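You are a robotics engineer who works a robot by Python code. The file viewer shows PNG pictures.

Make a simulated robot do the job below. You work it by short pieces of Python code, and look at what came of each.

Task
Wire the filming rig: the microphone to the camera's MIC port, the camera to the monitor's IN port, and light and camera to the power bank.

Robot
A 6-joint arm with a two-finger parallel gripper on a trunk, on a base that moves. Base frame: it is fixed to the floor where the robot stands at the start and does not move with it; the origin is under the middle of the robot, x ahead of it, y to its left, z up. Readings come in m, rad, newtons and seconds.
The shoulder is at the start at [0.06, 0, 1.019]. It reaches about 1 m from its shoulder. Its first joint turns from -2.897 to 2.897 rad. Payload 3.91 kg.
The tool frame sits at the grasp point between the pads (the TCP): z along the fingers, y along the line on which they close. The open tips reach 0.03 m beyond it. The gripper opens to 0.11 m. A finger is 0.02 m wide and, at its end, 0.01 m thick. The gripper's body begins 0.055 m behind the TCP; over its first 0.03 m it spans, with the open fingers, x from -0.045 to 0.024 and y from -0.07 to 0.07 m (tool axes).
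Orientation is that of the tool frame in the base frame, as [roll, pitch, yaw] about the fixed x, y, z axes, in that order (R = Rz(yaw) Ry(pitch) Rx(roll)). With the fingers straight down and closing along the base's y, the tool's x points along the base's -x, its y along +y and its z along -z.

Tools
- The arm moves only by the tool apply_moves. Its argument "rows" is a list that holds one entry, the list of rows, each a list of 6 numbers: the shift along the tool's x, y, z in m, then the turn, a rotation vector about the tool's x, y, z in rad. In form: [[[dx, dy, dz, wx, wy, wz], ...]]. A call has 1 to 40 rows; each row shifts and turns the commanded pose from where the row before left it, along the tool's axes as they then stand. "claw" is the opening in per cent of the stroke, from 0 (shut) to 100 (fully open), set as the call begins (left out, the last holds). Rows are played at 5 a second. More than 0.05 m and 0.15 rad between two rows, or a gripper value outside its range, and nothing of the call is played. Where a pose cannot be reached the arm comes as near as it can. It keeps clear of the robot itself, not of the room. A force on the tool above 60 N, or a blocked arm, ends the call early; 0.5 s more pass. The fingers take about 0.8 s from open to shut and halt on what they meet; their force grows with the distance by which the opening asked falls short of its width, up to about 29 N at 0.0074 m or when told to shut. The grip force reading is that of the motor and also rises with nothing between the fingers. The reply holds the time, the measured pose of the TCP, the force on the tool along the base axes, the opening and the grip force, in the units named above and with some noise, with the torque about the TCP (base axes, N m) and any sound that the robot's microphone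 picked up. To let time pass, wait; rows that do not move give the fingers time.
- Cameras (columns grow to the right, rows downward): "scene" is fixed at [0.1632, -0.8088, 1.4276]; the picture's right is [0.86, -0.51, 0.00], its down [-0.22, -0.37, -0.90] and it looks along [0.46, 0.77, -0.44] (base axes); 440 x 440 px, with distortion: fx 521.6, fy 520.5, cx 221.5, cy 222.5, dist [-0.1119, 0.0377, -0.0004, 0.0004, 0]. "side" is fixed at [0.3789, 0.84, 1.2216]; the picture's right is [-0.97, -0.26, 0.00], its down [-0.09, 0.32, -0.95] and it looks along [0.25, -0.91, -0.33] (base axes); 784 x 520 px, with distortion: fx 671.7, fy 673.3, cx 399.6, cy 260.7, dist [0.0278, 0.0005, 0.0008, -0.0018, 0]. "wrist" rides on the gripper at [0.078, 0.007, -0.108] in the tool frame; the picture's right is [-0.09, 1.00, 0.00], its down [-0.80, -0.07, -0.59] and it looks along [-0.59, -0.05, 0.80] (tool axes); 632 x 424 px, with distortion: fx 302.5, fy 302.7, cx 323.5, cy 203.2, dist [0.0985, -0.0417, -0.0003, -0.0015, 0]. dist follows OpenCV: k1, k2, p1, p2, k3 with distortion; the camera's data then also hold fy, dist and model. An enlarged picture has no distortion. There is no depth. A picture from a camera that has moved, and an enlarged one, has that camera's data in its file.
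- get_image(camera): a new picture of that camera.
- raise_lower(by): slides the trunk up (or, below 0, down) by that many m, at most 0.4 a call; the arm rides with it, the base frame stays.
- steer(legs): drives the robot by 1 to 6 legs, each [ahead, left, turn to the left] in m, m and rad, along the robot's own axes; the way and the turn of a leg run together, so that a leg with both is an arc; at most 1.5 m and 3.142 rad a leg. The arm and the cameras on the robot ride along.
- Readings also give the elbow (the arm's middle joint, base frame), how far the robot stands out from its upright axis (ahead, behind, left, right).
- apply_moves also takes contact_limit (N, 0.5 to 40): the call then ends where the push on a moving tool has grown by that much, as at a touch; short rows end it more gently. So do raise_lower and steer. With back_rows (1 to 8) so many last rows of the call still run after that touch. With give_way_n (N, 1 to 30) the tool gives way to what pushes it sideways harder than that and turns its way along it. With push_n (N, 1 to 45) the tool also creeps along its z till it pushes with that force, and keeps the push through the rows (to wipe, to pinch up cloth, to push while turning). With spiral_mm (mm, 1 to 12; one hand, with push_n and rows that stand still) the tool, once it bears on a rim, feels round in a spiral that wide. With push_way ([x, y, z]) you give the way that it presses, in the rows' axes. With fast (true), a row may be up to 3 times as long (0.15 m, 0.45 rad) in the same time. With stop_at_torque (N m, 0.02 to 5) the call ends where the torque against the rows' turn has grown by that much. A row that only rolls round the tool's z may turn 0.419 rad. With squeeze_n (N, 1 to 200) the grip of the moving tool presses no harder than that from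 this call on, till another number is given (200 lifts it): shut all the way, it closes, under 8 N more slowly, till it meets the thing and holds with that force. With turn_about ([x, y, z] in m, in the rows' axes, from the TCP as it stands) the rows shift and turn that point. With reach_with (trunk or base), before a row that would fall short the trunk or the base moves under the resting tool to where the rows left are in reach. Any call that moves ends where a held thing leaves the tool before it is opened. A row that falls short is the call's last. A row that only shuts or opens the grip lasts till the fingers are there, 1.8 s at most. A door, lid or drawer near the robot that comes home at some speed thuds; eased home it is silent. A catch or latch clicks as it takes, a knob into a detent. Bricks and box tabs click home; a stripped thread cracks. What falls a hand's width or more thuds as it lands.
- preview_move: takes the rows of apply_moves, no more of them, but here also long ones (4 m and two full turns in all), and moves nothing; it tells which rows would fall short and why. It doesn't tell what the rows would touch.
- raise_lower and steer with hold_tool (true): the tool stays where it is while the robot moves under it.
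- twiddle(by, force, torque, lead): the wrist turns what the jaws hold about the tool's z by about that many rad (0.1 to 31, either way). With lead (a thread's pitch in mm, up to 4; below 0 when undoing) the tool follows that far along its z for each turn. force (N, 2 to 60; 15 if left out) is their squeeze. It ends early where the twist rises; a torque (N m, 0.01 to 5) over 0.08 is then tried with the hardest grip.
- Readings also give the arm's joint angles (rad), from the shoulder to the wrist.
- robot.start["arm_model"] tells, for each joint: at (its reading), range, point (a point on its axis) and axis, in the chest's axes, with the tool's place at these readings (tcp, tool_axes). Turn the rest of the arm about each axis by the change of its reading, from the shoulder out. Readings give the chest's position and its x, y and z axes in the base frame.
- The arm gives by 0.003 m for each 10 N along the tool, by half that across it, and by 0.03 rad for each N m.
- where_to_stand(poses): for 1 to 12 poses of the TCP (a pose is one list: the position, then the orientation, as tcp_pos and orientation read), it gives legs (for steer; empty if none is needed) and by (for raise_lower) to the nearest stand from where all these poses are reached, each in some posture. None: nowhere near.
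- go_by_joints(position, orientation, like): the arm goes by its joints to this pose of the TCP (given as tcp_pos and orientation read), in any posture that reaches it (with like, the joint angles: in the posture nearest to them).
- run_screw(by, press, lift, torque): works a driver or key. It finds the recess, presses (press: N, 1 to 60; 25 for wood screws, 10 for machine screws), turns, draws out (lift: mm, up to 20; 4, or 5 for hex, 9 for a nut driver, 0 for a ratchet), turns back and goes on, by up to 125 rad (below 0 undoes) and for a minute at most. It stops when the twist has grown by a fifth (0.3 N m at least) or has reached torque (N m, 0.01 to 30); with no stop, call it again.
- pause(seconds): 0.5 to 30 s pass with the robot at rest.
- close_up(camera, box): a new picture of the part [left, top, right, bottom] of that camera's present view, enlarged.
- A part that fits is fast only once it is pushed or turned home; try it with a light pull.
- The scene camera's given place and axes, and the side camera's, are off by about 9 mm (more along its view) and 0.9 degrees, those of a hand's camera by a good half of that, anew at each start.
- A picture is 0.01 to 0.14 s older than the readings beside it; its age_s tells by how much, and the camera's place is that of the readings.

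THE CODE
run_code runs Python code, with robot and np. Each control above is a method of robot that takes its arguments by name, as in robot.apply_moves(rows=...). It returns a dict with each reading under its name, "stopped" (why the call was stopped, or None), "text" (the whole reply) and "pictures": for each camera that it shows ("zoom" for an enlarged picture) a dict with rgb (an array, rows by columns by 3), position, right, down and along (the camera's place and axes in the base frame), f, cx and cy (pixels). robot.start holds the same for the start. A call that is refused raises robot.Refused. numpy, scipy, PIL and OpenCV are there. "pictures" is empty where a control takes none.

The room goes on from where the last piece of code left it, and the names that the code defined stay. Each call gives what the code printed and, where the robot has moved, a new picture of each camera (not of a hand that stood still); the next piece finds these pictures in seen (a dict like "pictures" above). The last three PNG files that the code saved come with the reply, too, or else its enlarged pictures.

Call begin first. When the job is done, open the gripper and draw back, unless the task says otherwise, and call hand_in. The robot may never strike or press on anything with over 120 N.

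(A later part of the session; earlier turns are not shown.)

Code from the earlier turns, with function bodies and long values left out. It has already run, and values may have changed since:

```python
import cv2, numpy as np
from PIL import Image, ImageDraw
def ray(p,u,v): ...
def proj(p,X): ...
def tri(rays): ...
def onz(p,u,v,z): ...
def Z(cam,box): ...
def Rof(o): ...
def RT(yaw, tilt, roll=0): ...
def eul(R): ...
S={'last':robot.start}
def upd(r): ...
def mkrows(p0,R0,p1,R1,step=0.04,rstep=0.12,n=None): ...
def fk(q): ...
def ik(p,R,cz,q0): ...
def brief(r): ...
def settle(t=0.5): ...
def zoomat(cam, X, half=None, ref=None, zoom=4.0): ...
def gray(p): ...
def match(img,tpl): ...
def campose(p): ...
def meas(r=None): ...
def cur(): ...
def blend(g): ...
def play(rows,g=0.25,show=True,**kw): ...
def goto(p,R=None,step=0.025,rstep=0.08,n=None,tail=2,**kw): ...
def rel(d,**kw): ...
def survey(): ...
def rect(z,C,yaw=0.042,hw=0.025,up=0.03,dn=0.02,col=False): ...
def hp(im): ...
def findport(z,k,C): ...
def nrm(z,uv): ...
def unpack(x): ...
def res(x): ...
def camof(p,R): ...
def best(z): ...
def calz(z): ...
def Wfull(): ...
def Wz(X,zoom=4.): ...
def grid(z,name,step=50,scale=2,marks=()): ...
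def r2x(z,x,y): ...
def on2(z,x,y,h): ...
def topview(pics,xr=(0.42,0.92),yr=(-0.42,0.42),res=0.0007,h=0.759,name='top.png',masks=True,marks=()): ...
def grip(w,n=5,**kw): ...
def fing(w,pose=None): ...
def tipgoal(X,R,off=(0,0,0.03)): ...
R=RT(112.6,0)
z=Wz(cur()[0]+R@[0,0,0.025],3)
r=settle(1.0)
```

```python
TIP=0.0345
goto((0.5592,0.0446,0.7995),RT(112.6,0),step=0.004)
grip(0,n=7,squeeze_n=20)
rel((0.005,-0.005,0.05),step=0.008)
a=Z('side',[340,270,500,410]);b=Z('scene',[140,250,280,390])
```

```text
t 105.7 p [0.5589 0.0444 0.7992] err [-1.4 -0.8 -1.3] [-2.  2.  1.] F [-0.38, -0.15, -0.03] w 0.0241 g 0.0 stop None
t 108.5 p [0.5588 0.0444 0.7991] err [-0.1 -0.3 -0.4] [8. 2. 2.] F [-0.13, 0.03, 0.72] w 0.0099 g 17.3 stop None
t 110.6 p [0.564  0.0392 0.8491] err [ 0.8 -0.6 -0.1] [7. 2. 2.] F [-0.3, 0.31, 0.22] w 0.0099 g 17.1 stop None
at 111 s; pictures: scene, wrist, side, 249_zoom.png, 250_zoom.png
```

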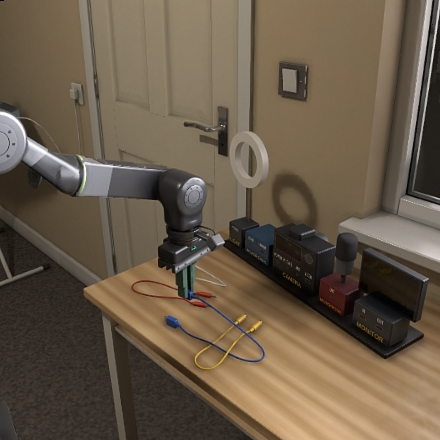

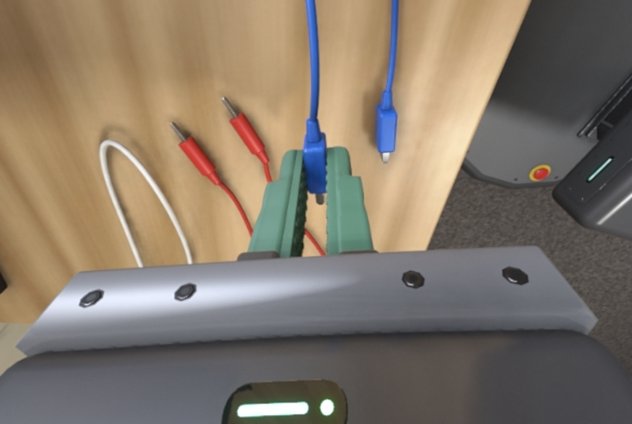

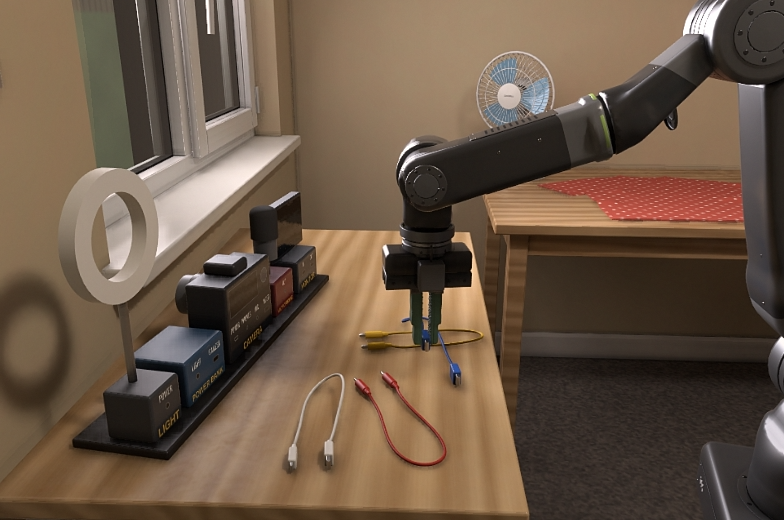

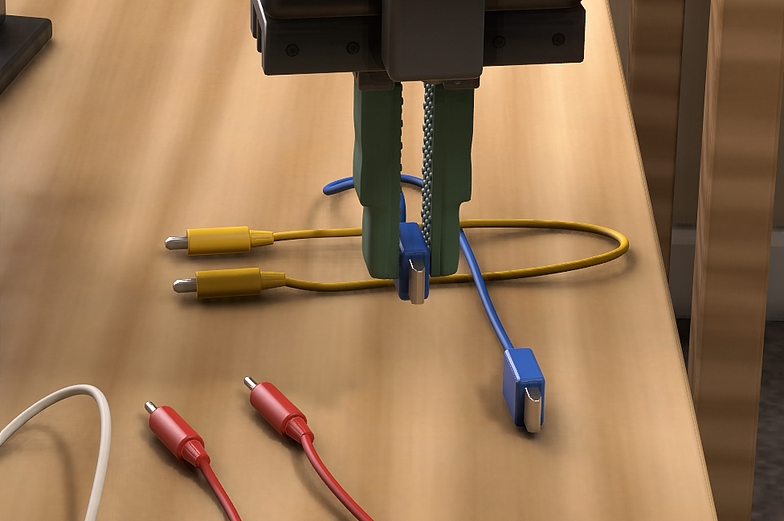

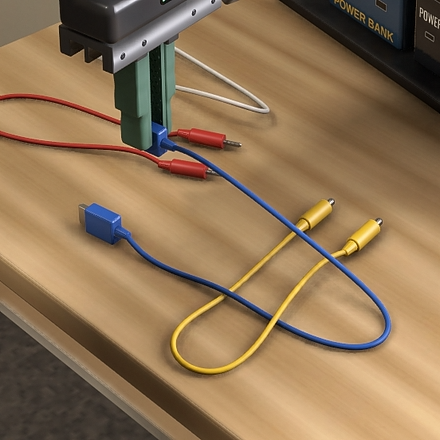

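```python
goto((0.66,-0.005,0.865),RT(72,0),step=0.015,rstep=0.06)
goto((0.715,-0.10,0.865),RT(35,0),step=0.015,rstep=0.06)
a=Z('side',[300,250,500,410]);b=Z('scene',[140,240,310,410])
```

```text
t 113.4 p [ 0.6594 -0.0055  0.8647] err [-2.3 -1.9 -1.1] [ 2. -1. -7.] F [0.3, -0.25, -0.3] w 0.0099 g 17.1 stop None
t 116.3 p [ 0.7147 -0.1005  0.8652] err [-1.  -1.9  0.9] [ 2. -1.  4.] F [0.07, -0.17, 0.15] w 0.0099 g 17.1 stop None
at 116 s; pictures: scene, wrist, side, 254_zoom.png, 255_zoom.png
```

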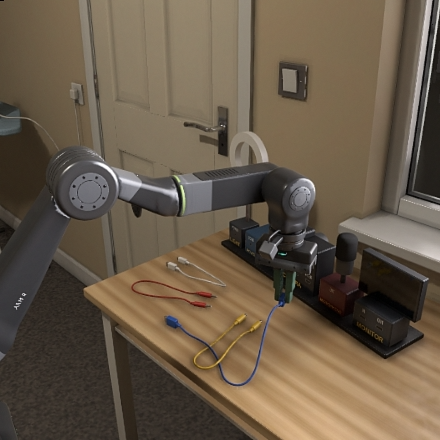

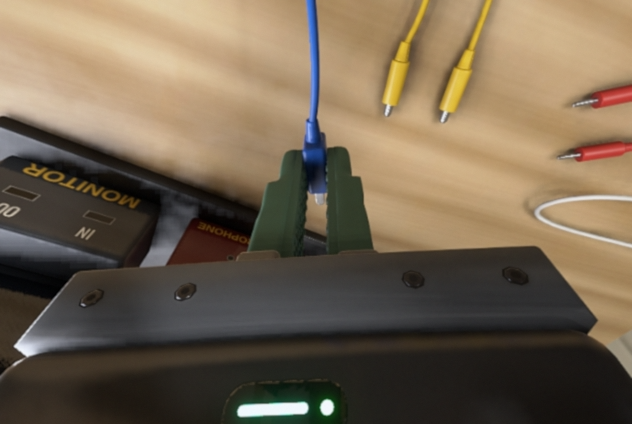

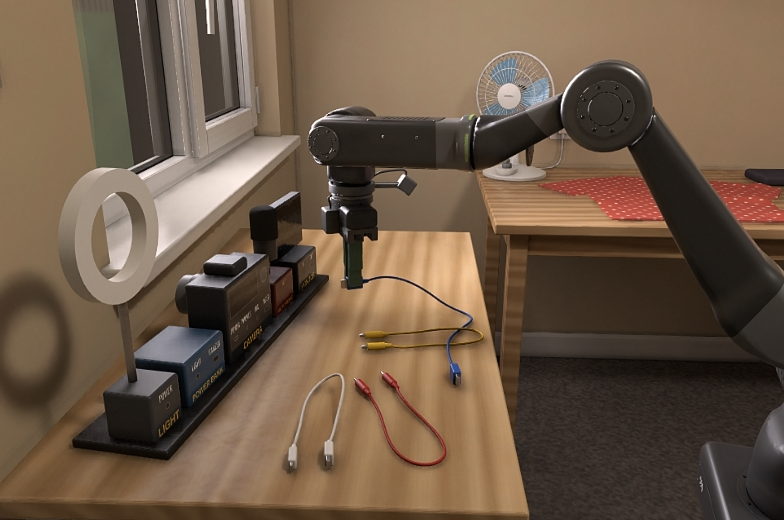

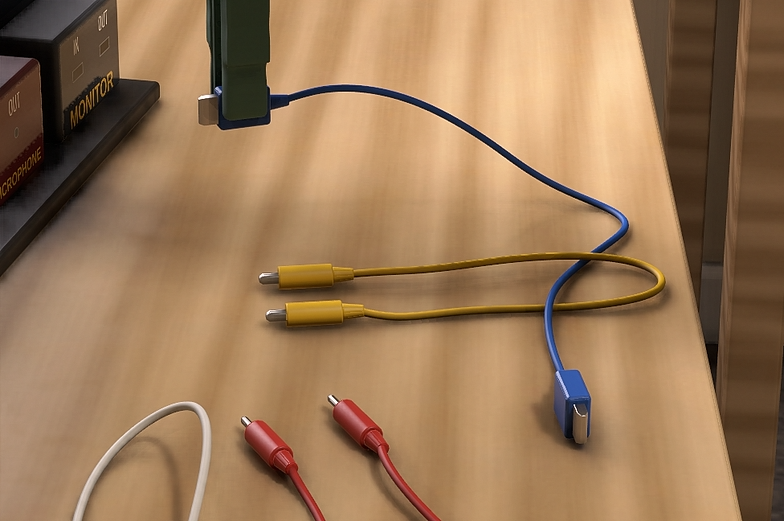

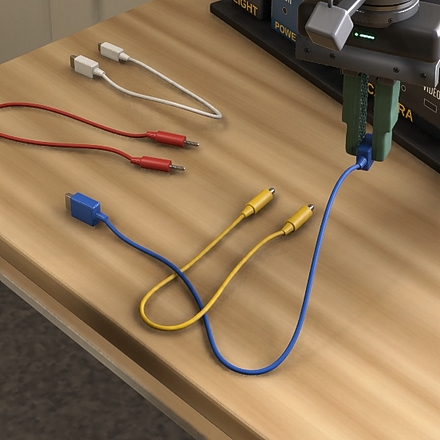

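```python
goto((0.725,-0.22,0.85),RT(5,0),step=0.015,rstep=0.06)
R=RT(-10,0,50);pg=tipgoal((0.73,-0.27,0.785),R,(0,0,TIP))
print(robot.preview_move(rows=[mkrows(*cur(),pg,R)])['text'])
goto(pg,R,step=0.012,rstep=0.06)
a=Z('side',[300,220,500,400]);b=Z('scene',[150,240,350,440])
```

```text
t 119.4 p [ 0.725  -0.2203  0.8493] err [ 0.1 -1.3 -2.9] [ 4. -3.  3.] F [0.02, 0.3, -0.13] w 0.0099 g 17.2 stop None
every row is in reach
t 123.1 p [ 0.725  -0.2963  0.8074] err [-1.5 -1.3  0.9] [-4. -2.  2.] F [0.26, 0.14, -0.07] w 0.0099 g 17.4 stop None
at 123 s; pictures: scene, wrist, side, 260_zoom.png, 261_zoom.png
```

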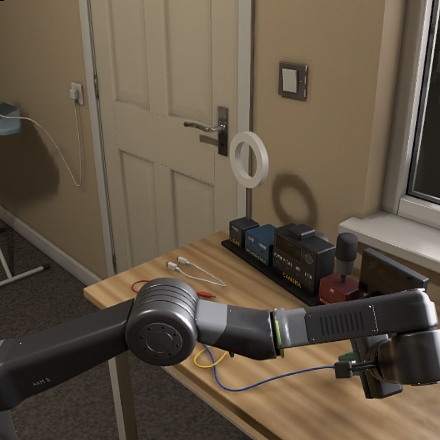

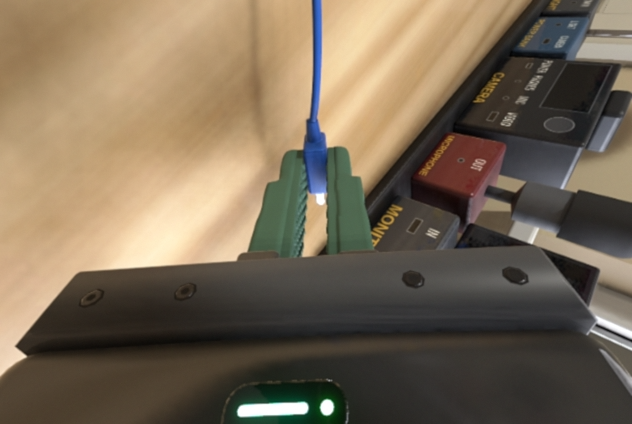

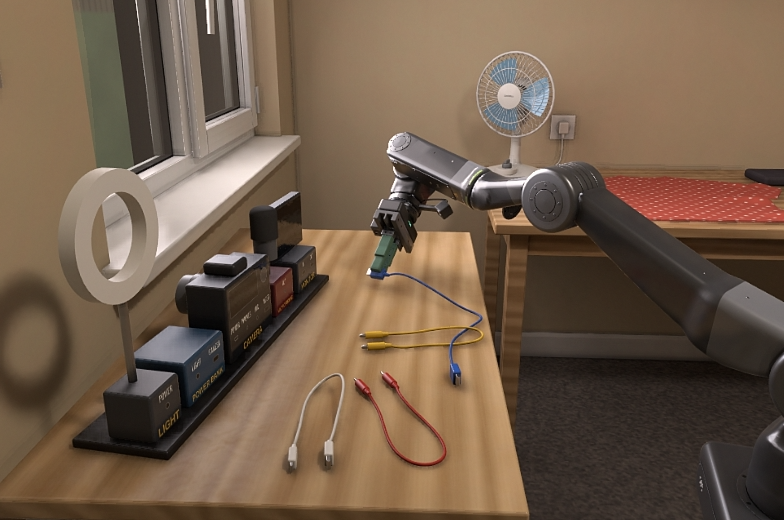

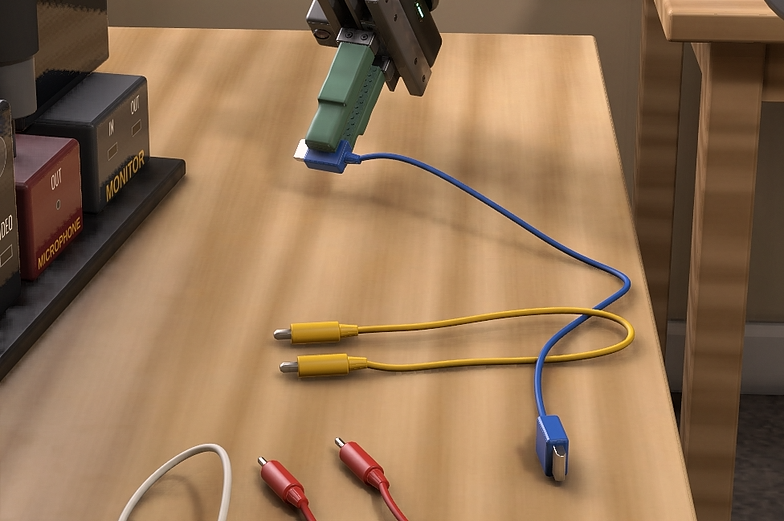

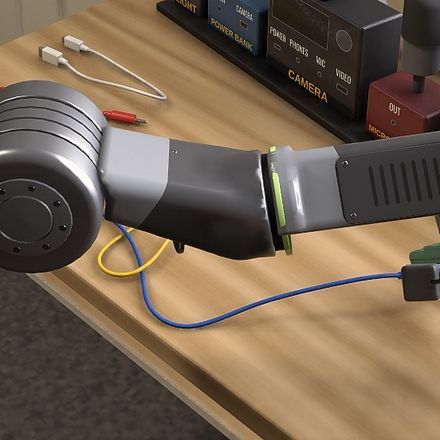

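```python
rel((0,0,-0.012),step=0.004)
rel((0,0,-0.014),step=0.0008,contact_limit=3,tail=0)
rel((0,0,0.002),step=0.002)
grip(0.016,n=4)
p,R=cur()
goto(p-R[:,2]*0.025+[0,0,0.003],step=0.004)
a=Z('side',[330,230,440,303])
goto(tipgoal((0.73,-0.27,0.82),RT(-10,10),(0,0,TIP)),RT(-10,10))
z=Wz((0.73,-0.27,0.76),3);grid(z,'b.png')
Image.fromarray(a['rgb']).save('a.png')
```

```text
t 124.4 p [ 0.725  -0.2965  0.7954] err [-0.1 -0.7 -0.2] [ 6. -2. -1.] F [-0.05, -0.26, -0.49] w 0.0099 g 17.3 stop None
t 126.4 p [ 0.7263 -0.2963  0.7922] err [ 1.3  0.2 10.8] [ 5. -2. -0.] F [-1.1, 1.0, 0.8] w 0.0099 g 16.9 stop stopped in row 7: the force on the tool changed by as much as was asked; the commanded pose now lies on the row's line, as far along as the tool got
t 127.3 p [ 0.7263 -0.2962  0.7937] err [ 0.1  0.6 -1.9] [-1.  0. -0.] F [0.21, -0.38, -0.61] w 0.0099 g 17.6 stop None
t 128.9 p [ 0.7263 -0.2961  0.7936] err [ 0.1  0.7 -1.2] [ 2. -0.  0.] F [-0.21, 1.67, 1.93] w 0.0155 g 0.0 stop None
t 129.8 p [ 0.7241 -0.3038  0.8005] err [  1.1  11.2 -12.1] [-1. -2. -0.] F [0.9, 0.0, -0.4] w 0.016 g 0.1 stop None
t 132.7 p [ 0.7241 -0.2686  0.8541] err [0.1 1.5 0.3] [-3. -3. -5.] F [-0.07, 0.04, 0.26] w 0.016 g 0.1 stop None
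at 133 s; pictures: scene, wrist, side, b.png, a.png
```

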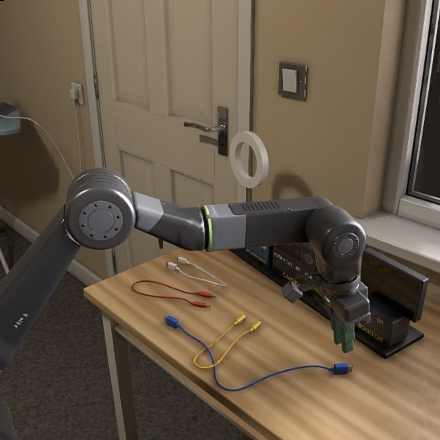

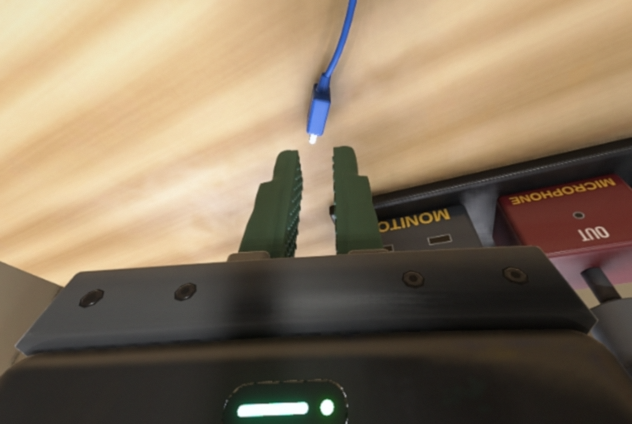

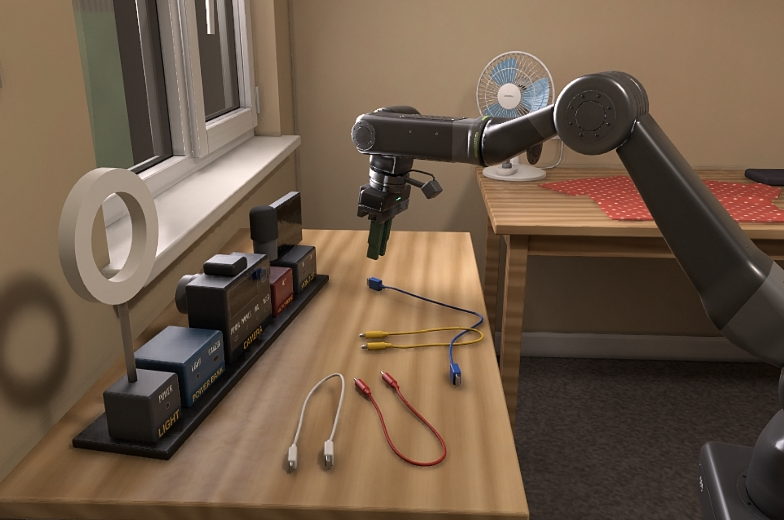

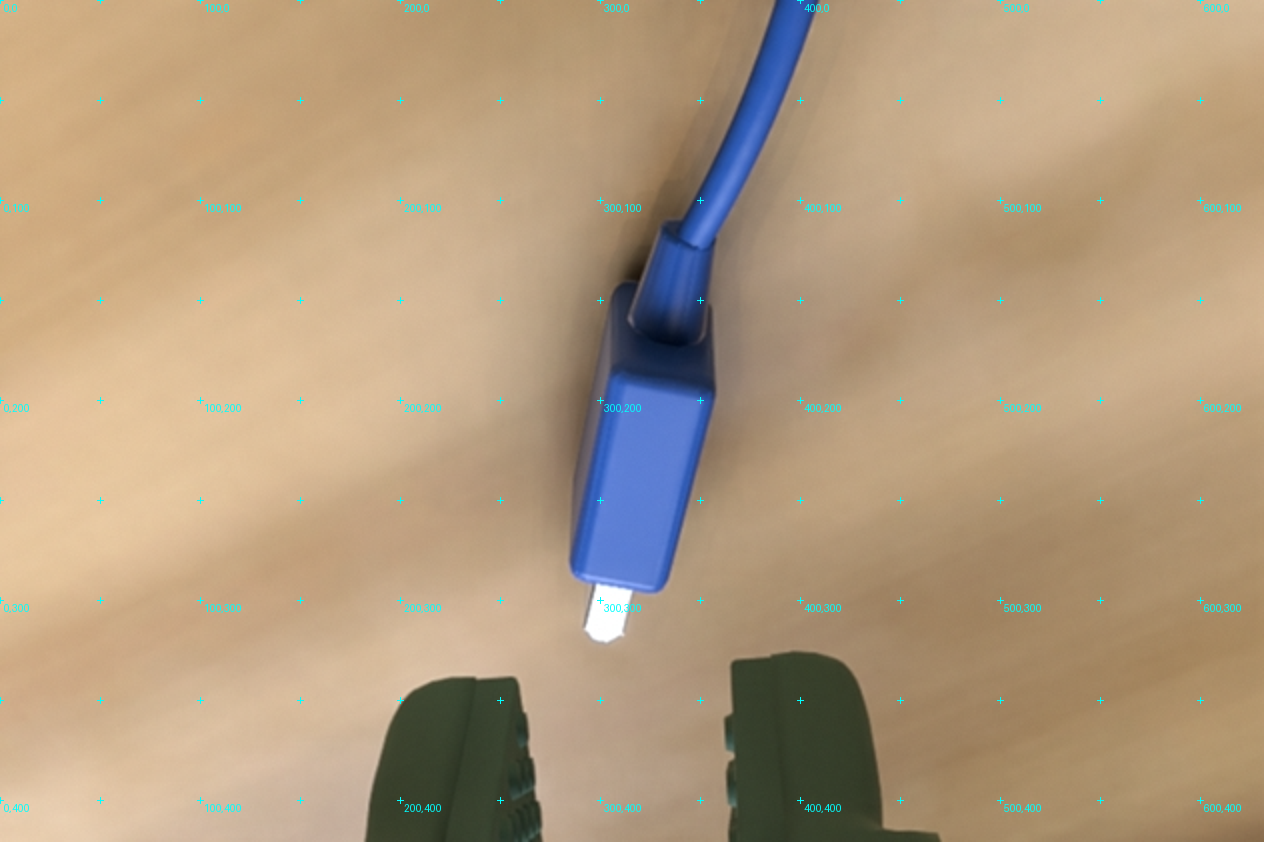

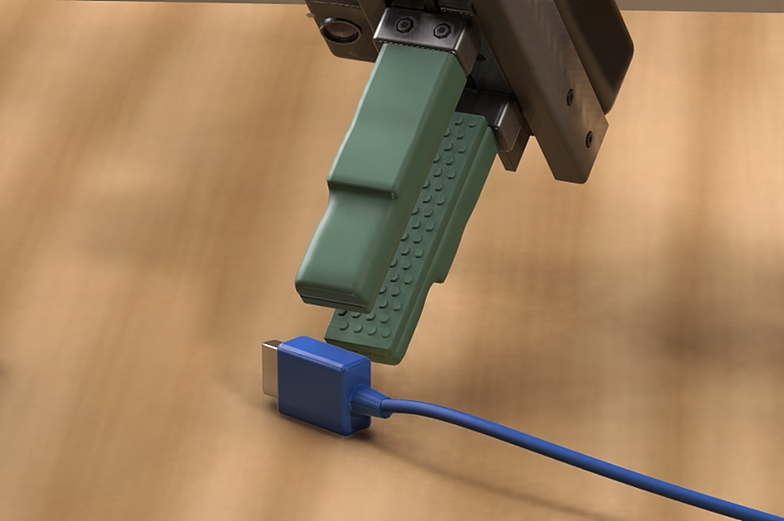

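```python
STD=('clock','tcp_pos','orientation','ft_','mean force','width','finger_force','joint','elbow','trunk','robot x','stands','chest')
def extra(r): return [l for l in r['text'].split('\n') if not l.startswith(STD)]
_play=play
def play(rows,g=0.25,show=True,**kw):
    r=_play(rows,g=g,show=False,**kw)
    if show: print('t',r['clock'],'p',S['p'],'err',(S['e'][0]*1000).round(1),(S['e'][1]*1000).round(0),'F',r.get('mean force',r['ft_force']),'w',r['width'],'g',r['finger_force'],*[e[:260] for e in extra(r)])
    return r
def plugfrom(z,rear,front,h):
    a=np.mean([on2(z,*q,h) for q in rear],0);b=np.mean([on2(z,*q,h) for q in front],0)
    hd=np.degrees(np.arctan2(b[1]-a[1],b[0]-a[0]));c=(a+b)/2
    print('centre',c,'heading',round(hd,1),'len',round(np.linalg.norm(b-a),4));return c,hd
def fwd(hd): return np.array([np.cos(np.radians(hd)),np.sin(np.radians(hd)),0])
def lft(hd): return fwd(hd+90)
c,hd=plugfrom(z,[(611,370),(716,385)],[(572,572),(668,594)],0.773)
R=RT(hd,0)
grip(0.0)
def at(c,hd,f,l,z): return np.array([c[0],c[1],z])+fwd(hd)*f+lft(hd)*l
goto(tipgoal(at(c,hd,0,-0.022,0.80),R,(0,0,TIP)),R)
goto(tipgoal(at(c,hd,0,-0.022,0.7715),R,(0,0,TIP)),R,step=0.008)
goto(tipgoal(at(c,hd,0,-0.004,0.7715),R,(0,0,TIP)),R,step=0.002)
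z=Wz(at(c,hd,0,0,0.765),3);grid(z,'a.png')
goto(tipgoal(at(c,hd,0,0.004,0.7695),R,(0,0,TIP)),R,step=0.002)
z=Wz(at(c,hd,0,0,0.765),3);grid(z,'b.png')
```

```text
centre [ 0.7311 -0.2686  0.773 ] heading -26.3 len 0.025
t 134.9 p [ 0.724  -0.2685  0.854 ] err [-1.3  1.  -0.5] [-2.  5. -2.] F [0.03, 0.08, 0.11] w 0.0 g 15.6
t 136.4 p [ 0.721  -0.2882  0.8346] err [-1.4  0.5  0.5] [-9.  2.  0.] F [-0.3, 0.13, 0.38] w 0.0 g 15.6
t 137.7 p [ 0.7212 -0.2888  0.8058] err [-0.3 -2.1 -0.8] [ 2. -1. -1.] F [-0.37, 0.1, -0.05] w 0.0 g 15.8
t 140.2 p [ 0.7293 -0.2717  0.8062] err [-0.2  2.   0.6] [ 1. -1. -1.] F [0.06, 0.23, -0.21] w 0.0 g 15.8
t 141.5 p [ 0.7331 -0.2649  0.8044] err [1.  0.4 1.8] [ 1. -1.  1.] F [-0.12, -0.28, 0.39] w 0.0 g 15.9
at 142 s; pictures: scene, wrist, side, a.png, b.png
```

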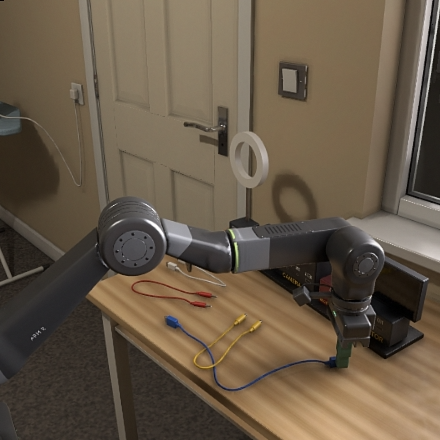

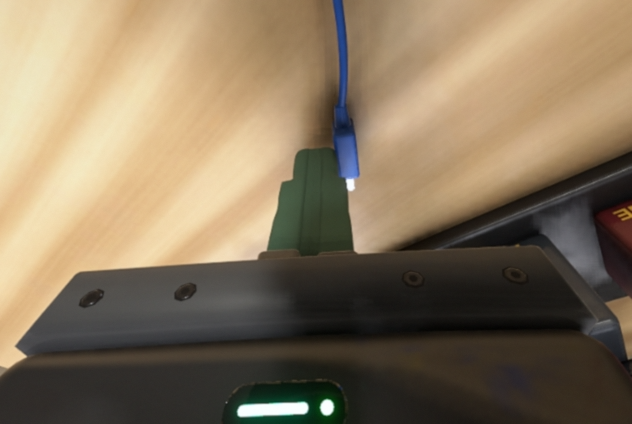

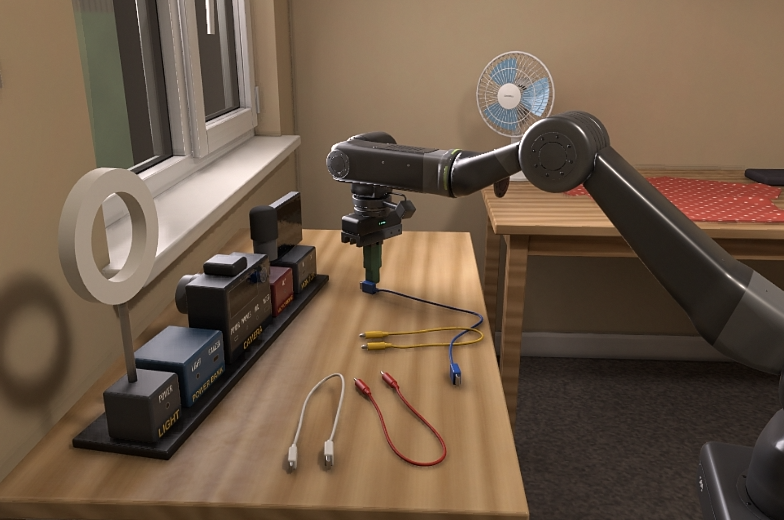

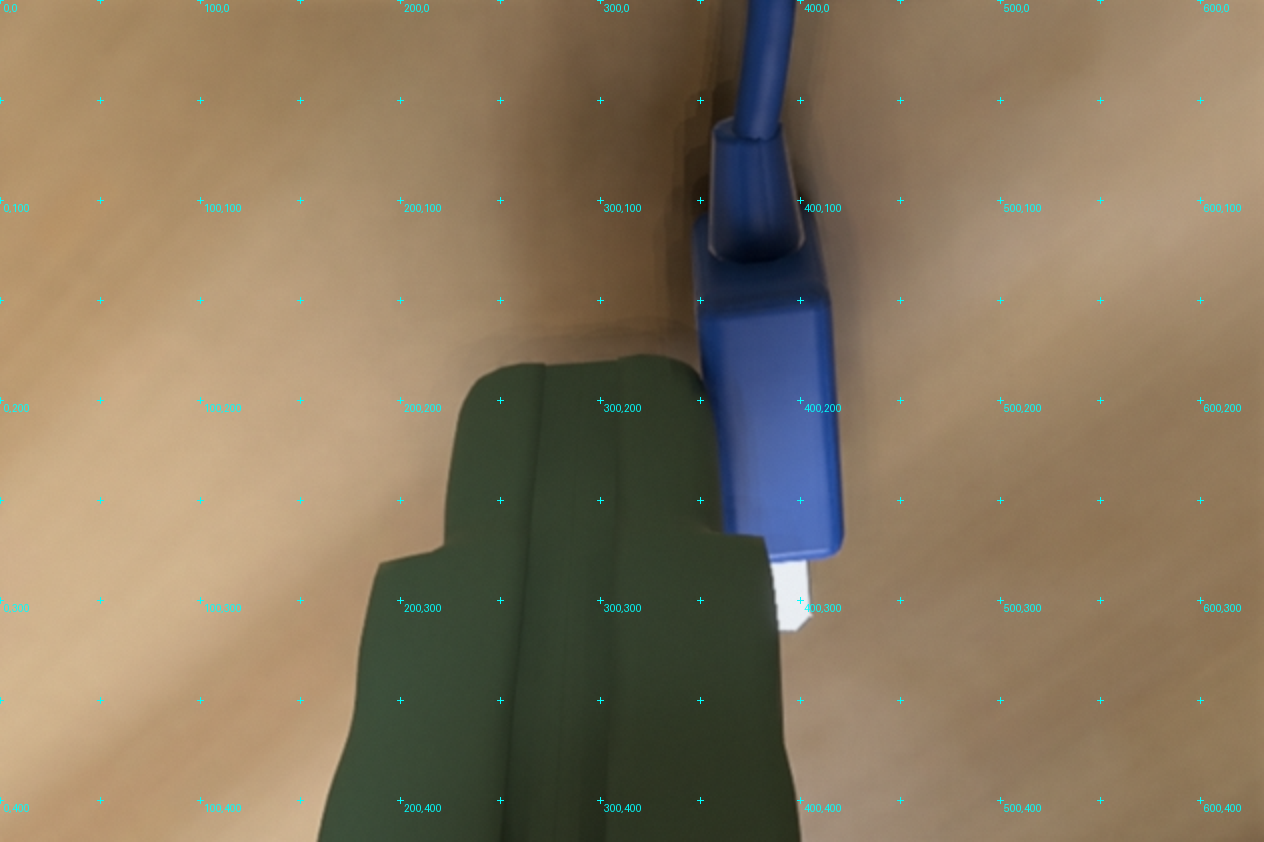

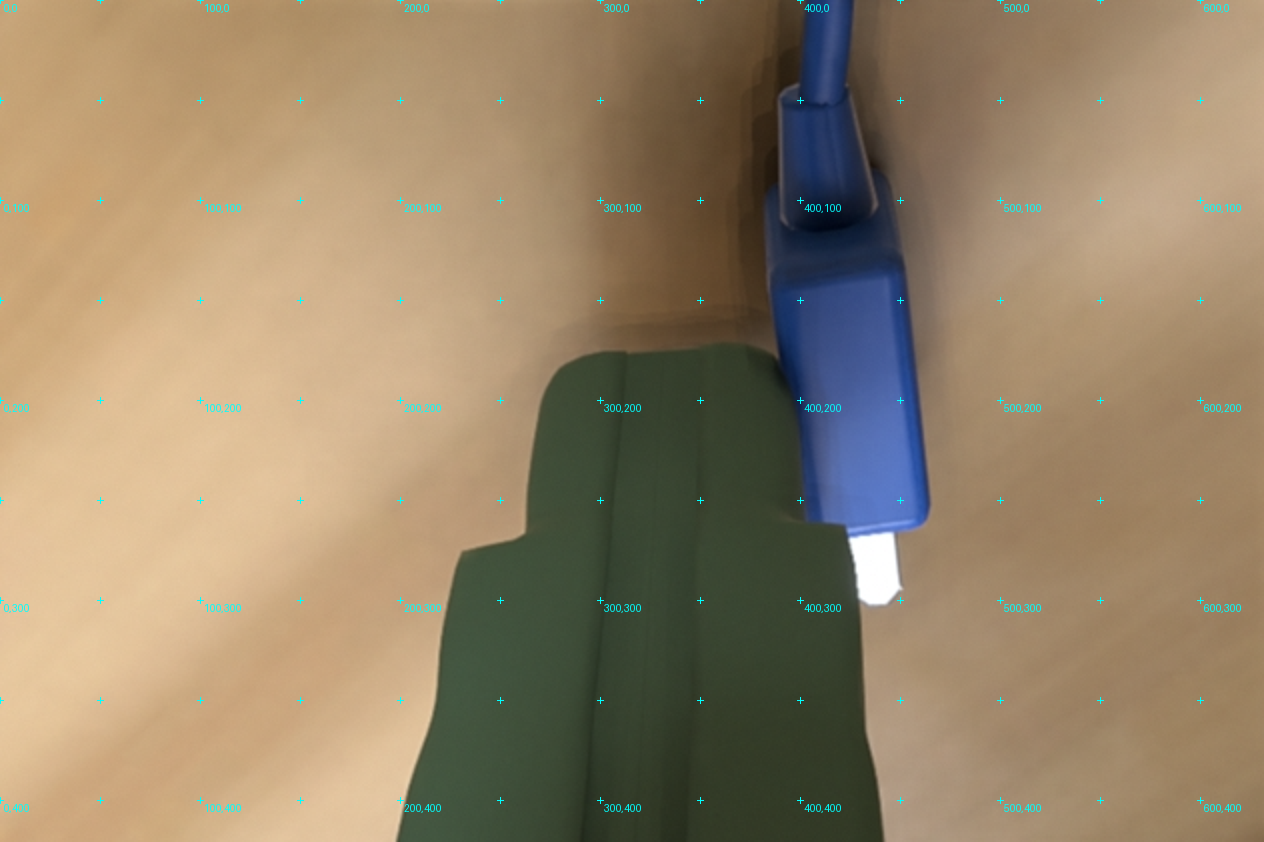

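```python
c,hd=plugfrom(z,[(775,282),(903,265)],[(808,538),(930,522)],0.774)
goto(tipgoal(at(c,hd,0,-0.018,0.80),R,(0,0,TIP)),R,step=0.008)
R=RT(hd,0)
goto(tipgoal(at(c,hd,0,0,0.80),R,(0,0,TIP)),R,claw=24)
z=Wz(at(c,hd,0,0,0.765),3);grid(z,'a.png',marks=[at(c,hd,0,0,0.774)])
```

```text
centre [ 0.737  -0.2489  0.774 ] heading -22.7 len 0.0246
t 142.8 p [ 0.73   -0.2655  0.8341] err [-0.2  0.2 -1.4] [ 2. -1. -1.] F [-0.35, -0.12, 0.11] w 0.0 g 16.0
t 143.5 p [ 0.737  -0.2485  0.8341] err [-0.2  1.6 -1.6] [-5.  6. -2.] F [-0.46, 0.47, 0.38] w 0.026 g 0.1
at 144 s; pictures: scene, wrist, side, a.png
```

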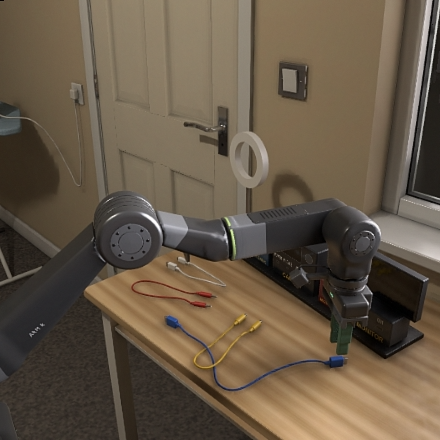

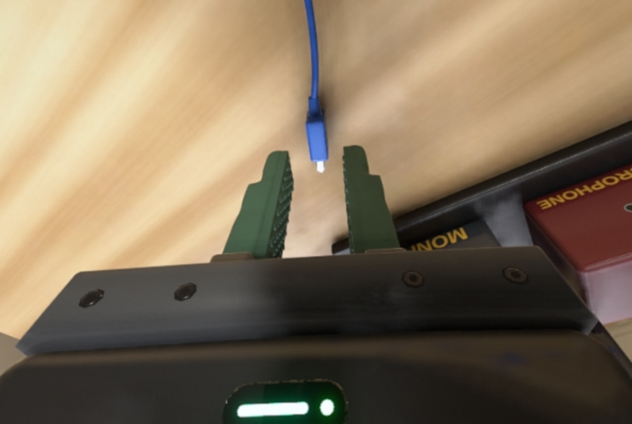

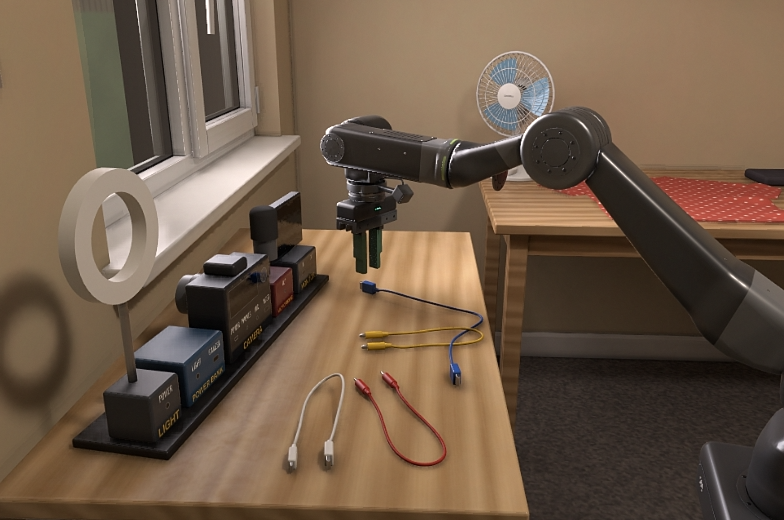

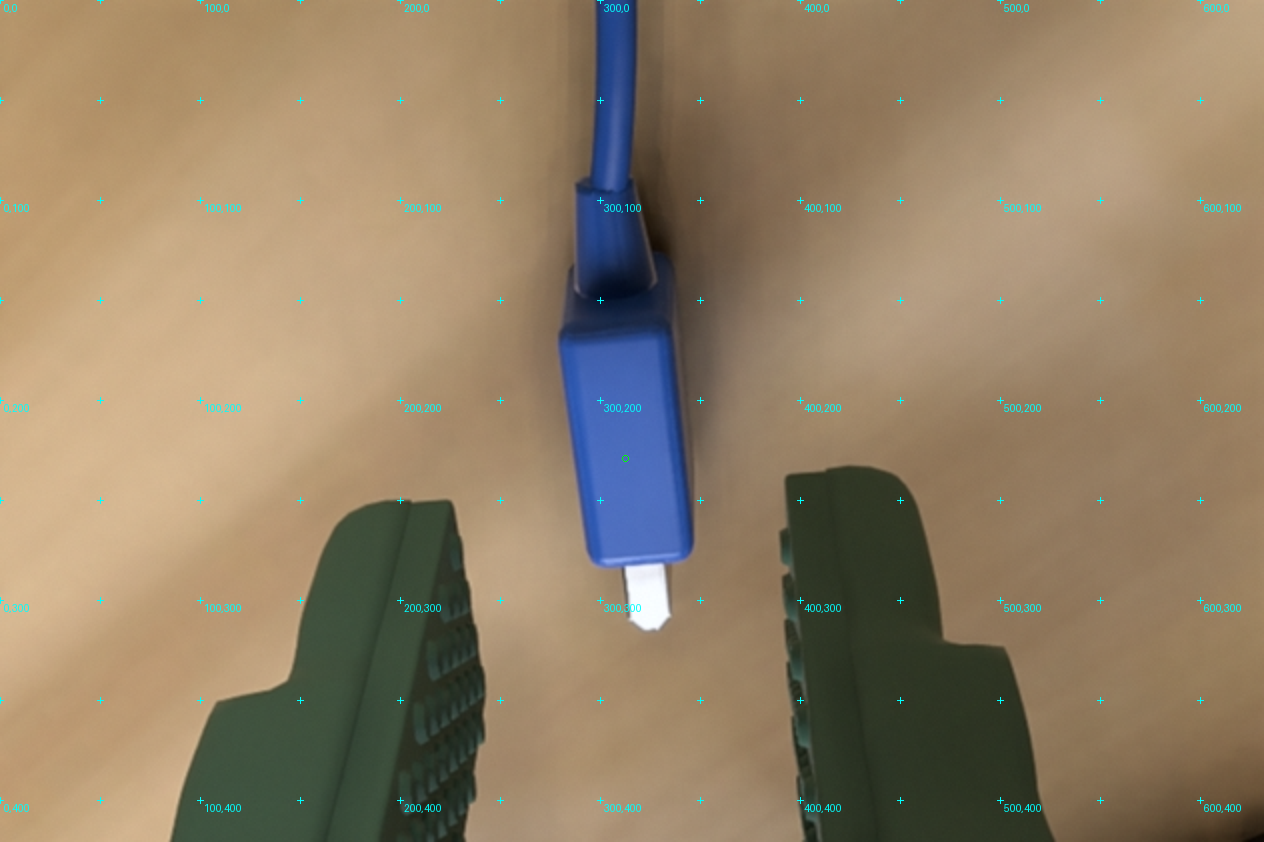

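```python
goto(tipgoal(at(c,hd,-0.0245,0,0.80),R,(0,0,TIP)),R)
goto(tipgoal(at(c,hd,-0.0245,0,0.761),R,(0,0,TIP)),R,step=0.006)
z=Wz(at(c,hd,-0.015,0,0.765),3);grid(z,'a.png')
grip(0,n=7,squeeze_n=200)
z=Wz(at(c,hd,-0.015,0,0.765),3);grid(z,'b.png')
a=Z('side',[320,240,430,313]);Image.fromarray(a['rgb']).save('c.png')
```

```text
t 144.2 p [ 0.7145 -0.2397  0.8343] err [ 0.2 -0.8 -1. ] [ 1. -2. -3.] F [-0.26, 0.23, -0.74] w 0.026 g 0.0
t 146.1 p [ 0.7145 -0.2391  0.7955] err [0.4 1.4 0.1] [ 1. -1. -3.] F [0.12, -0.17, -0.49] w 0.026 g 0.1
t 148.1 p [ 0.7145 -0.239   0.7955] err [0.3 0.9 0.1] [ 1. -0. -2.] F [-0.02, 0.13, -0.02] w 0.0061 g 29.1
at 148 s; pictures: scene, wrist, side, a.png, b.png, c.png
```

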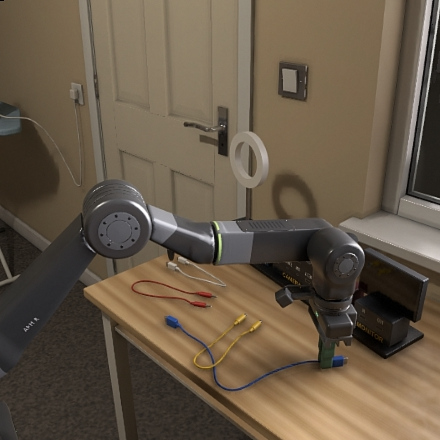

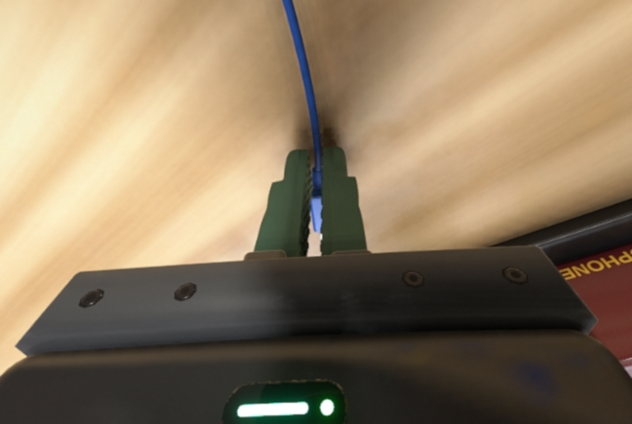

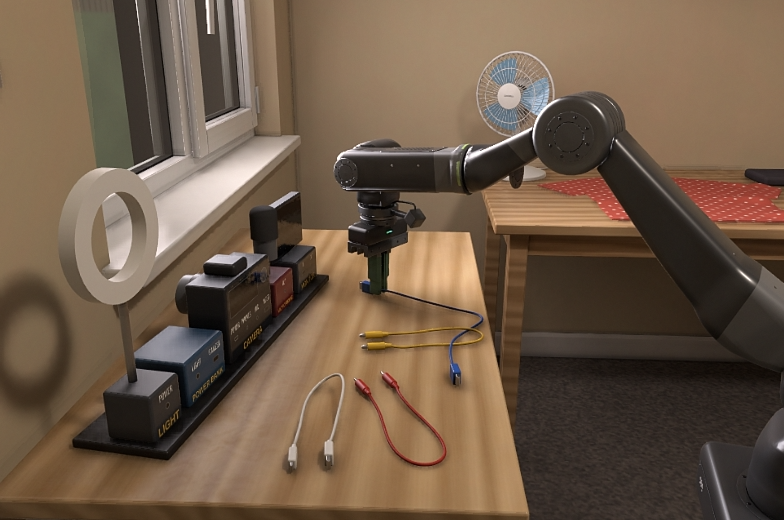

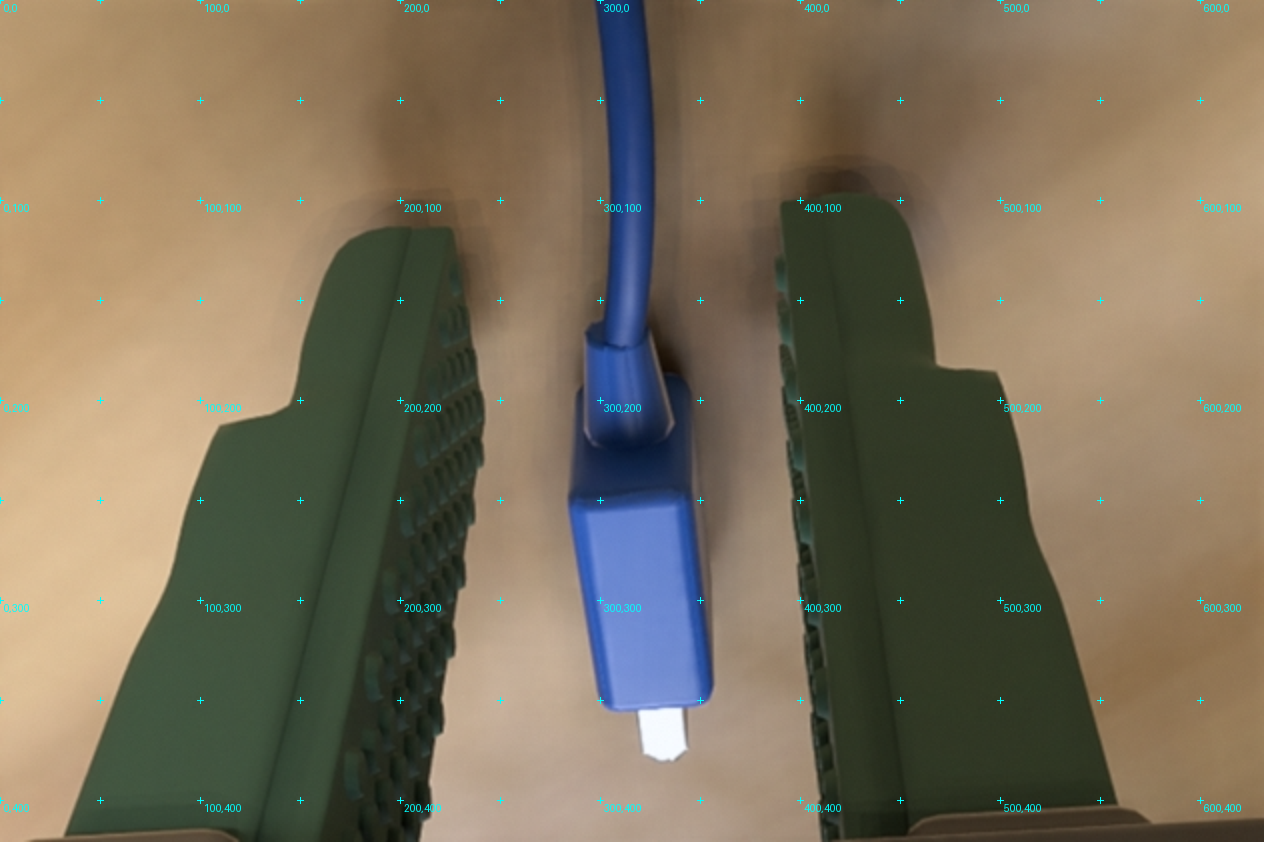

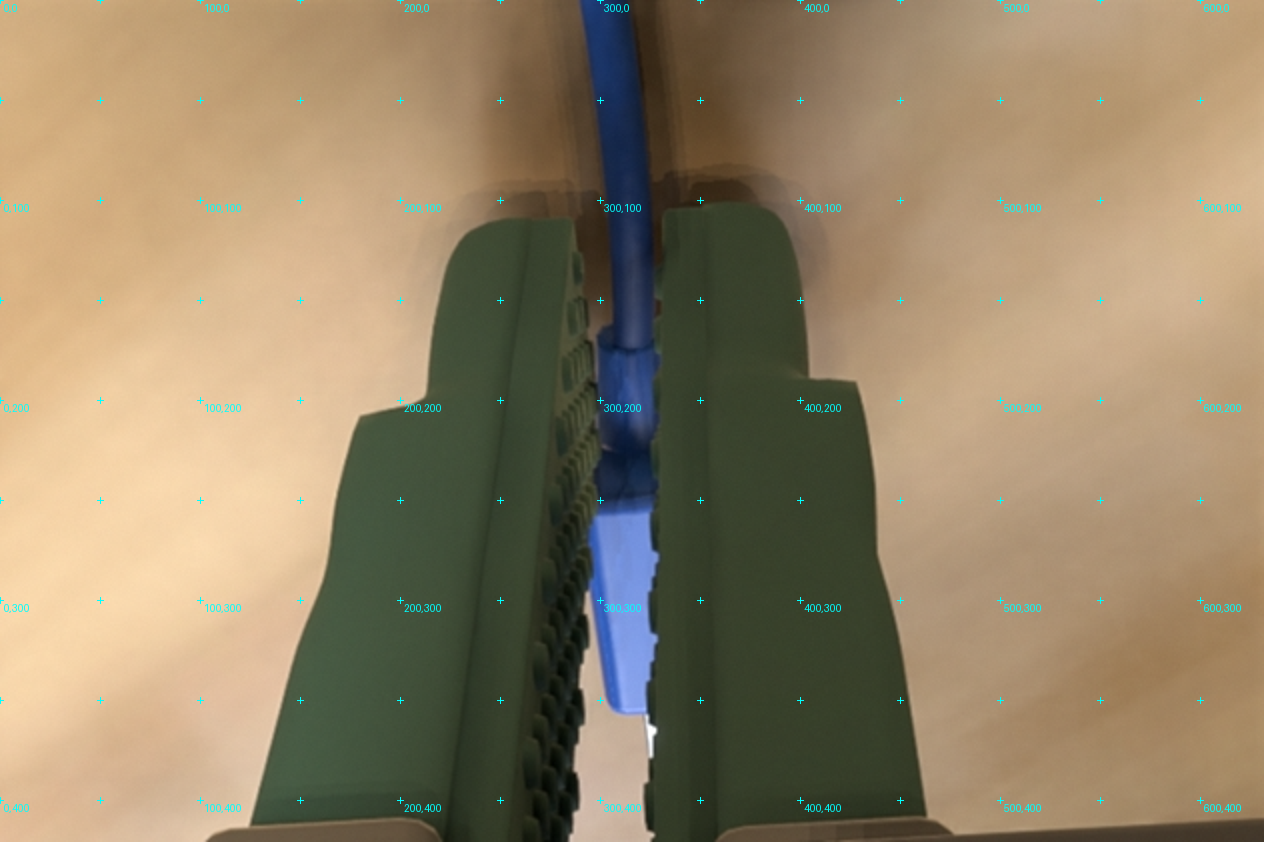

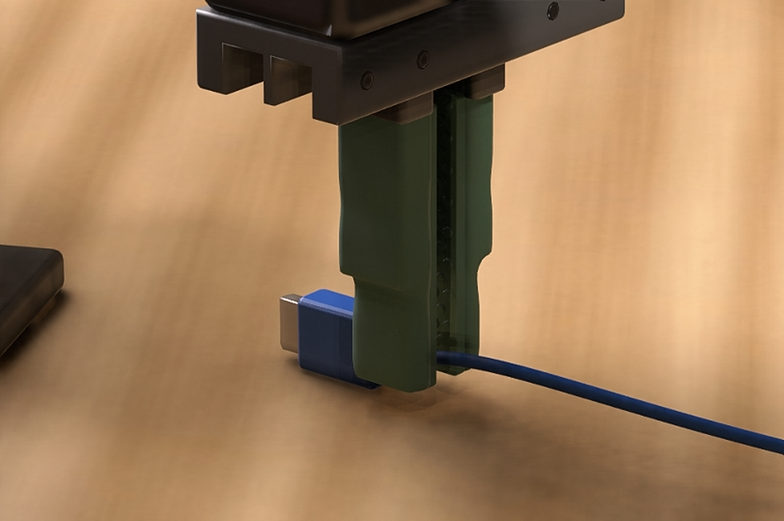

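```python
R=RT(-15,0);goto(tipgoal((0.695,-0.235,0.85),R,(0,0,TIP)),R,step=0.012)
R=RT(-15,0,-85);pg=tipgoal((0.695,-0.235,0.865),R,(0,0,TIP))
q,e,sv=ik(pg,R,0.8185,S['last']['joint angles']);print(q,e,sv,[a+[0,0,0.8185] for a in fk(q)[2][3:]])
print(robot.preview_move(rows=[mkrows(*cur(),pg,R)])['text'])
a=Z('side',[300,200,500,400]);Image.fromarray(a['rgb']).save('c.png')
```

```text
t 150.2 p [ 0.6945 -0.2347  0.8847] err [-2.   1.1  0.7] [-0. -3.  0.] F [-0.22, 0.51, 0.11] w 0.0061 g 28.9
[-0.0109  1.1472  0.      0.9068 -1.3624  1.7687  0.5156] 6.088527769187957e-09 0.12020456137157622 [array([0.4314, 0.0055, 1.041 ]), array([0.5102, 0.0064, 0.9432]), array([ 0.7567, -0.0045,  0.8859]), array([ 0.7387, -0.0719,  0.8798])]
every row is in reach
at 150 s; pictures: scene, wrist, side, c.png
```

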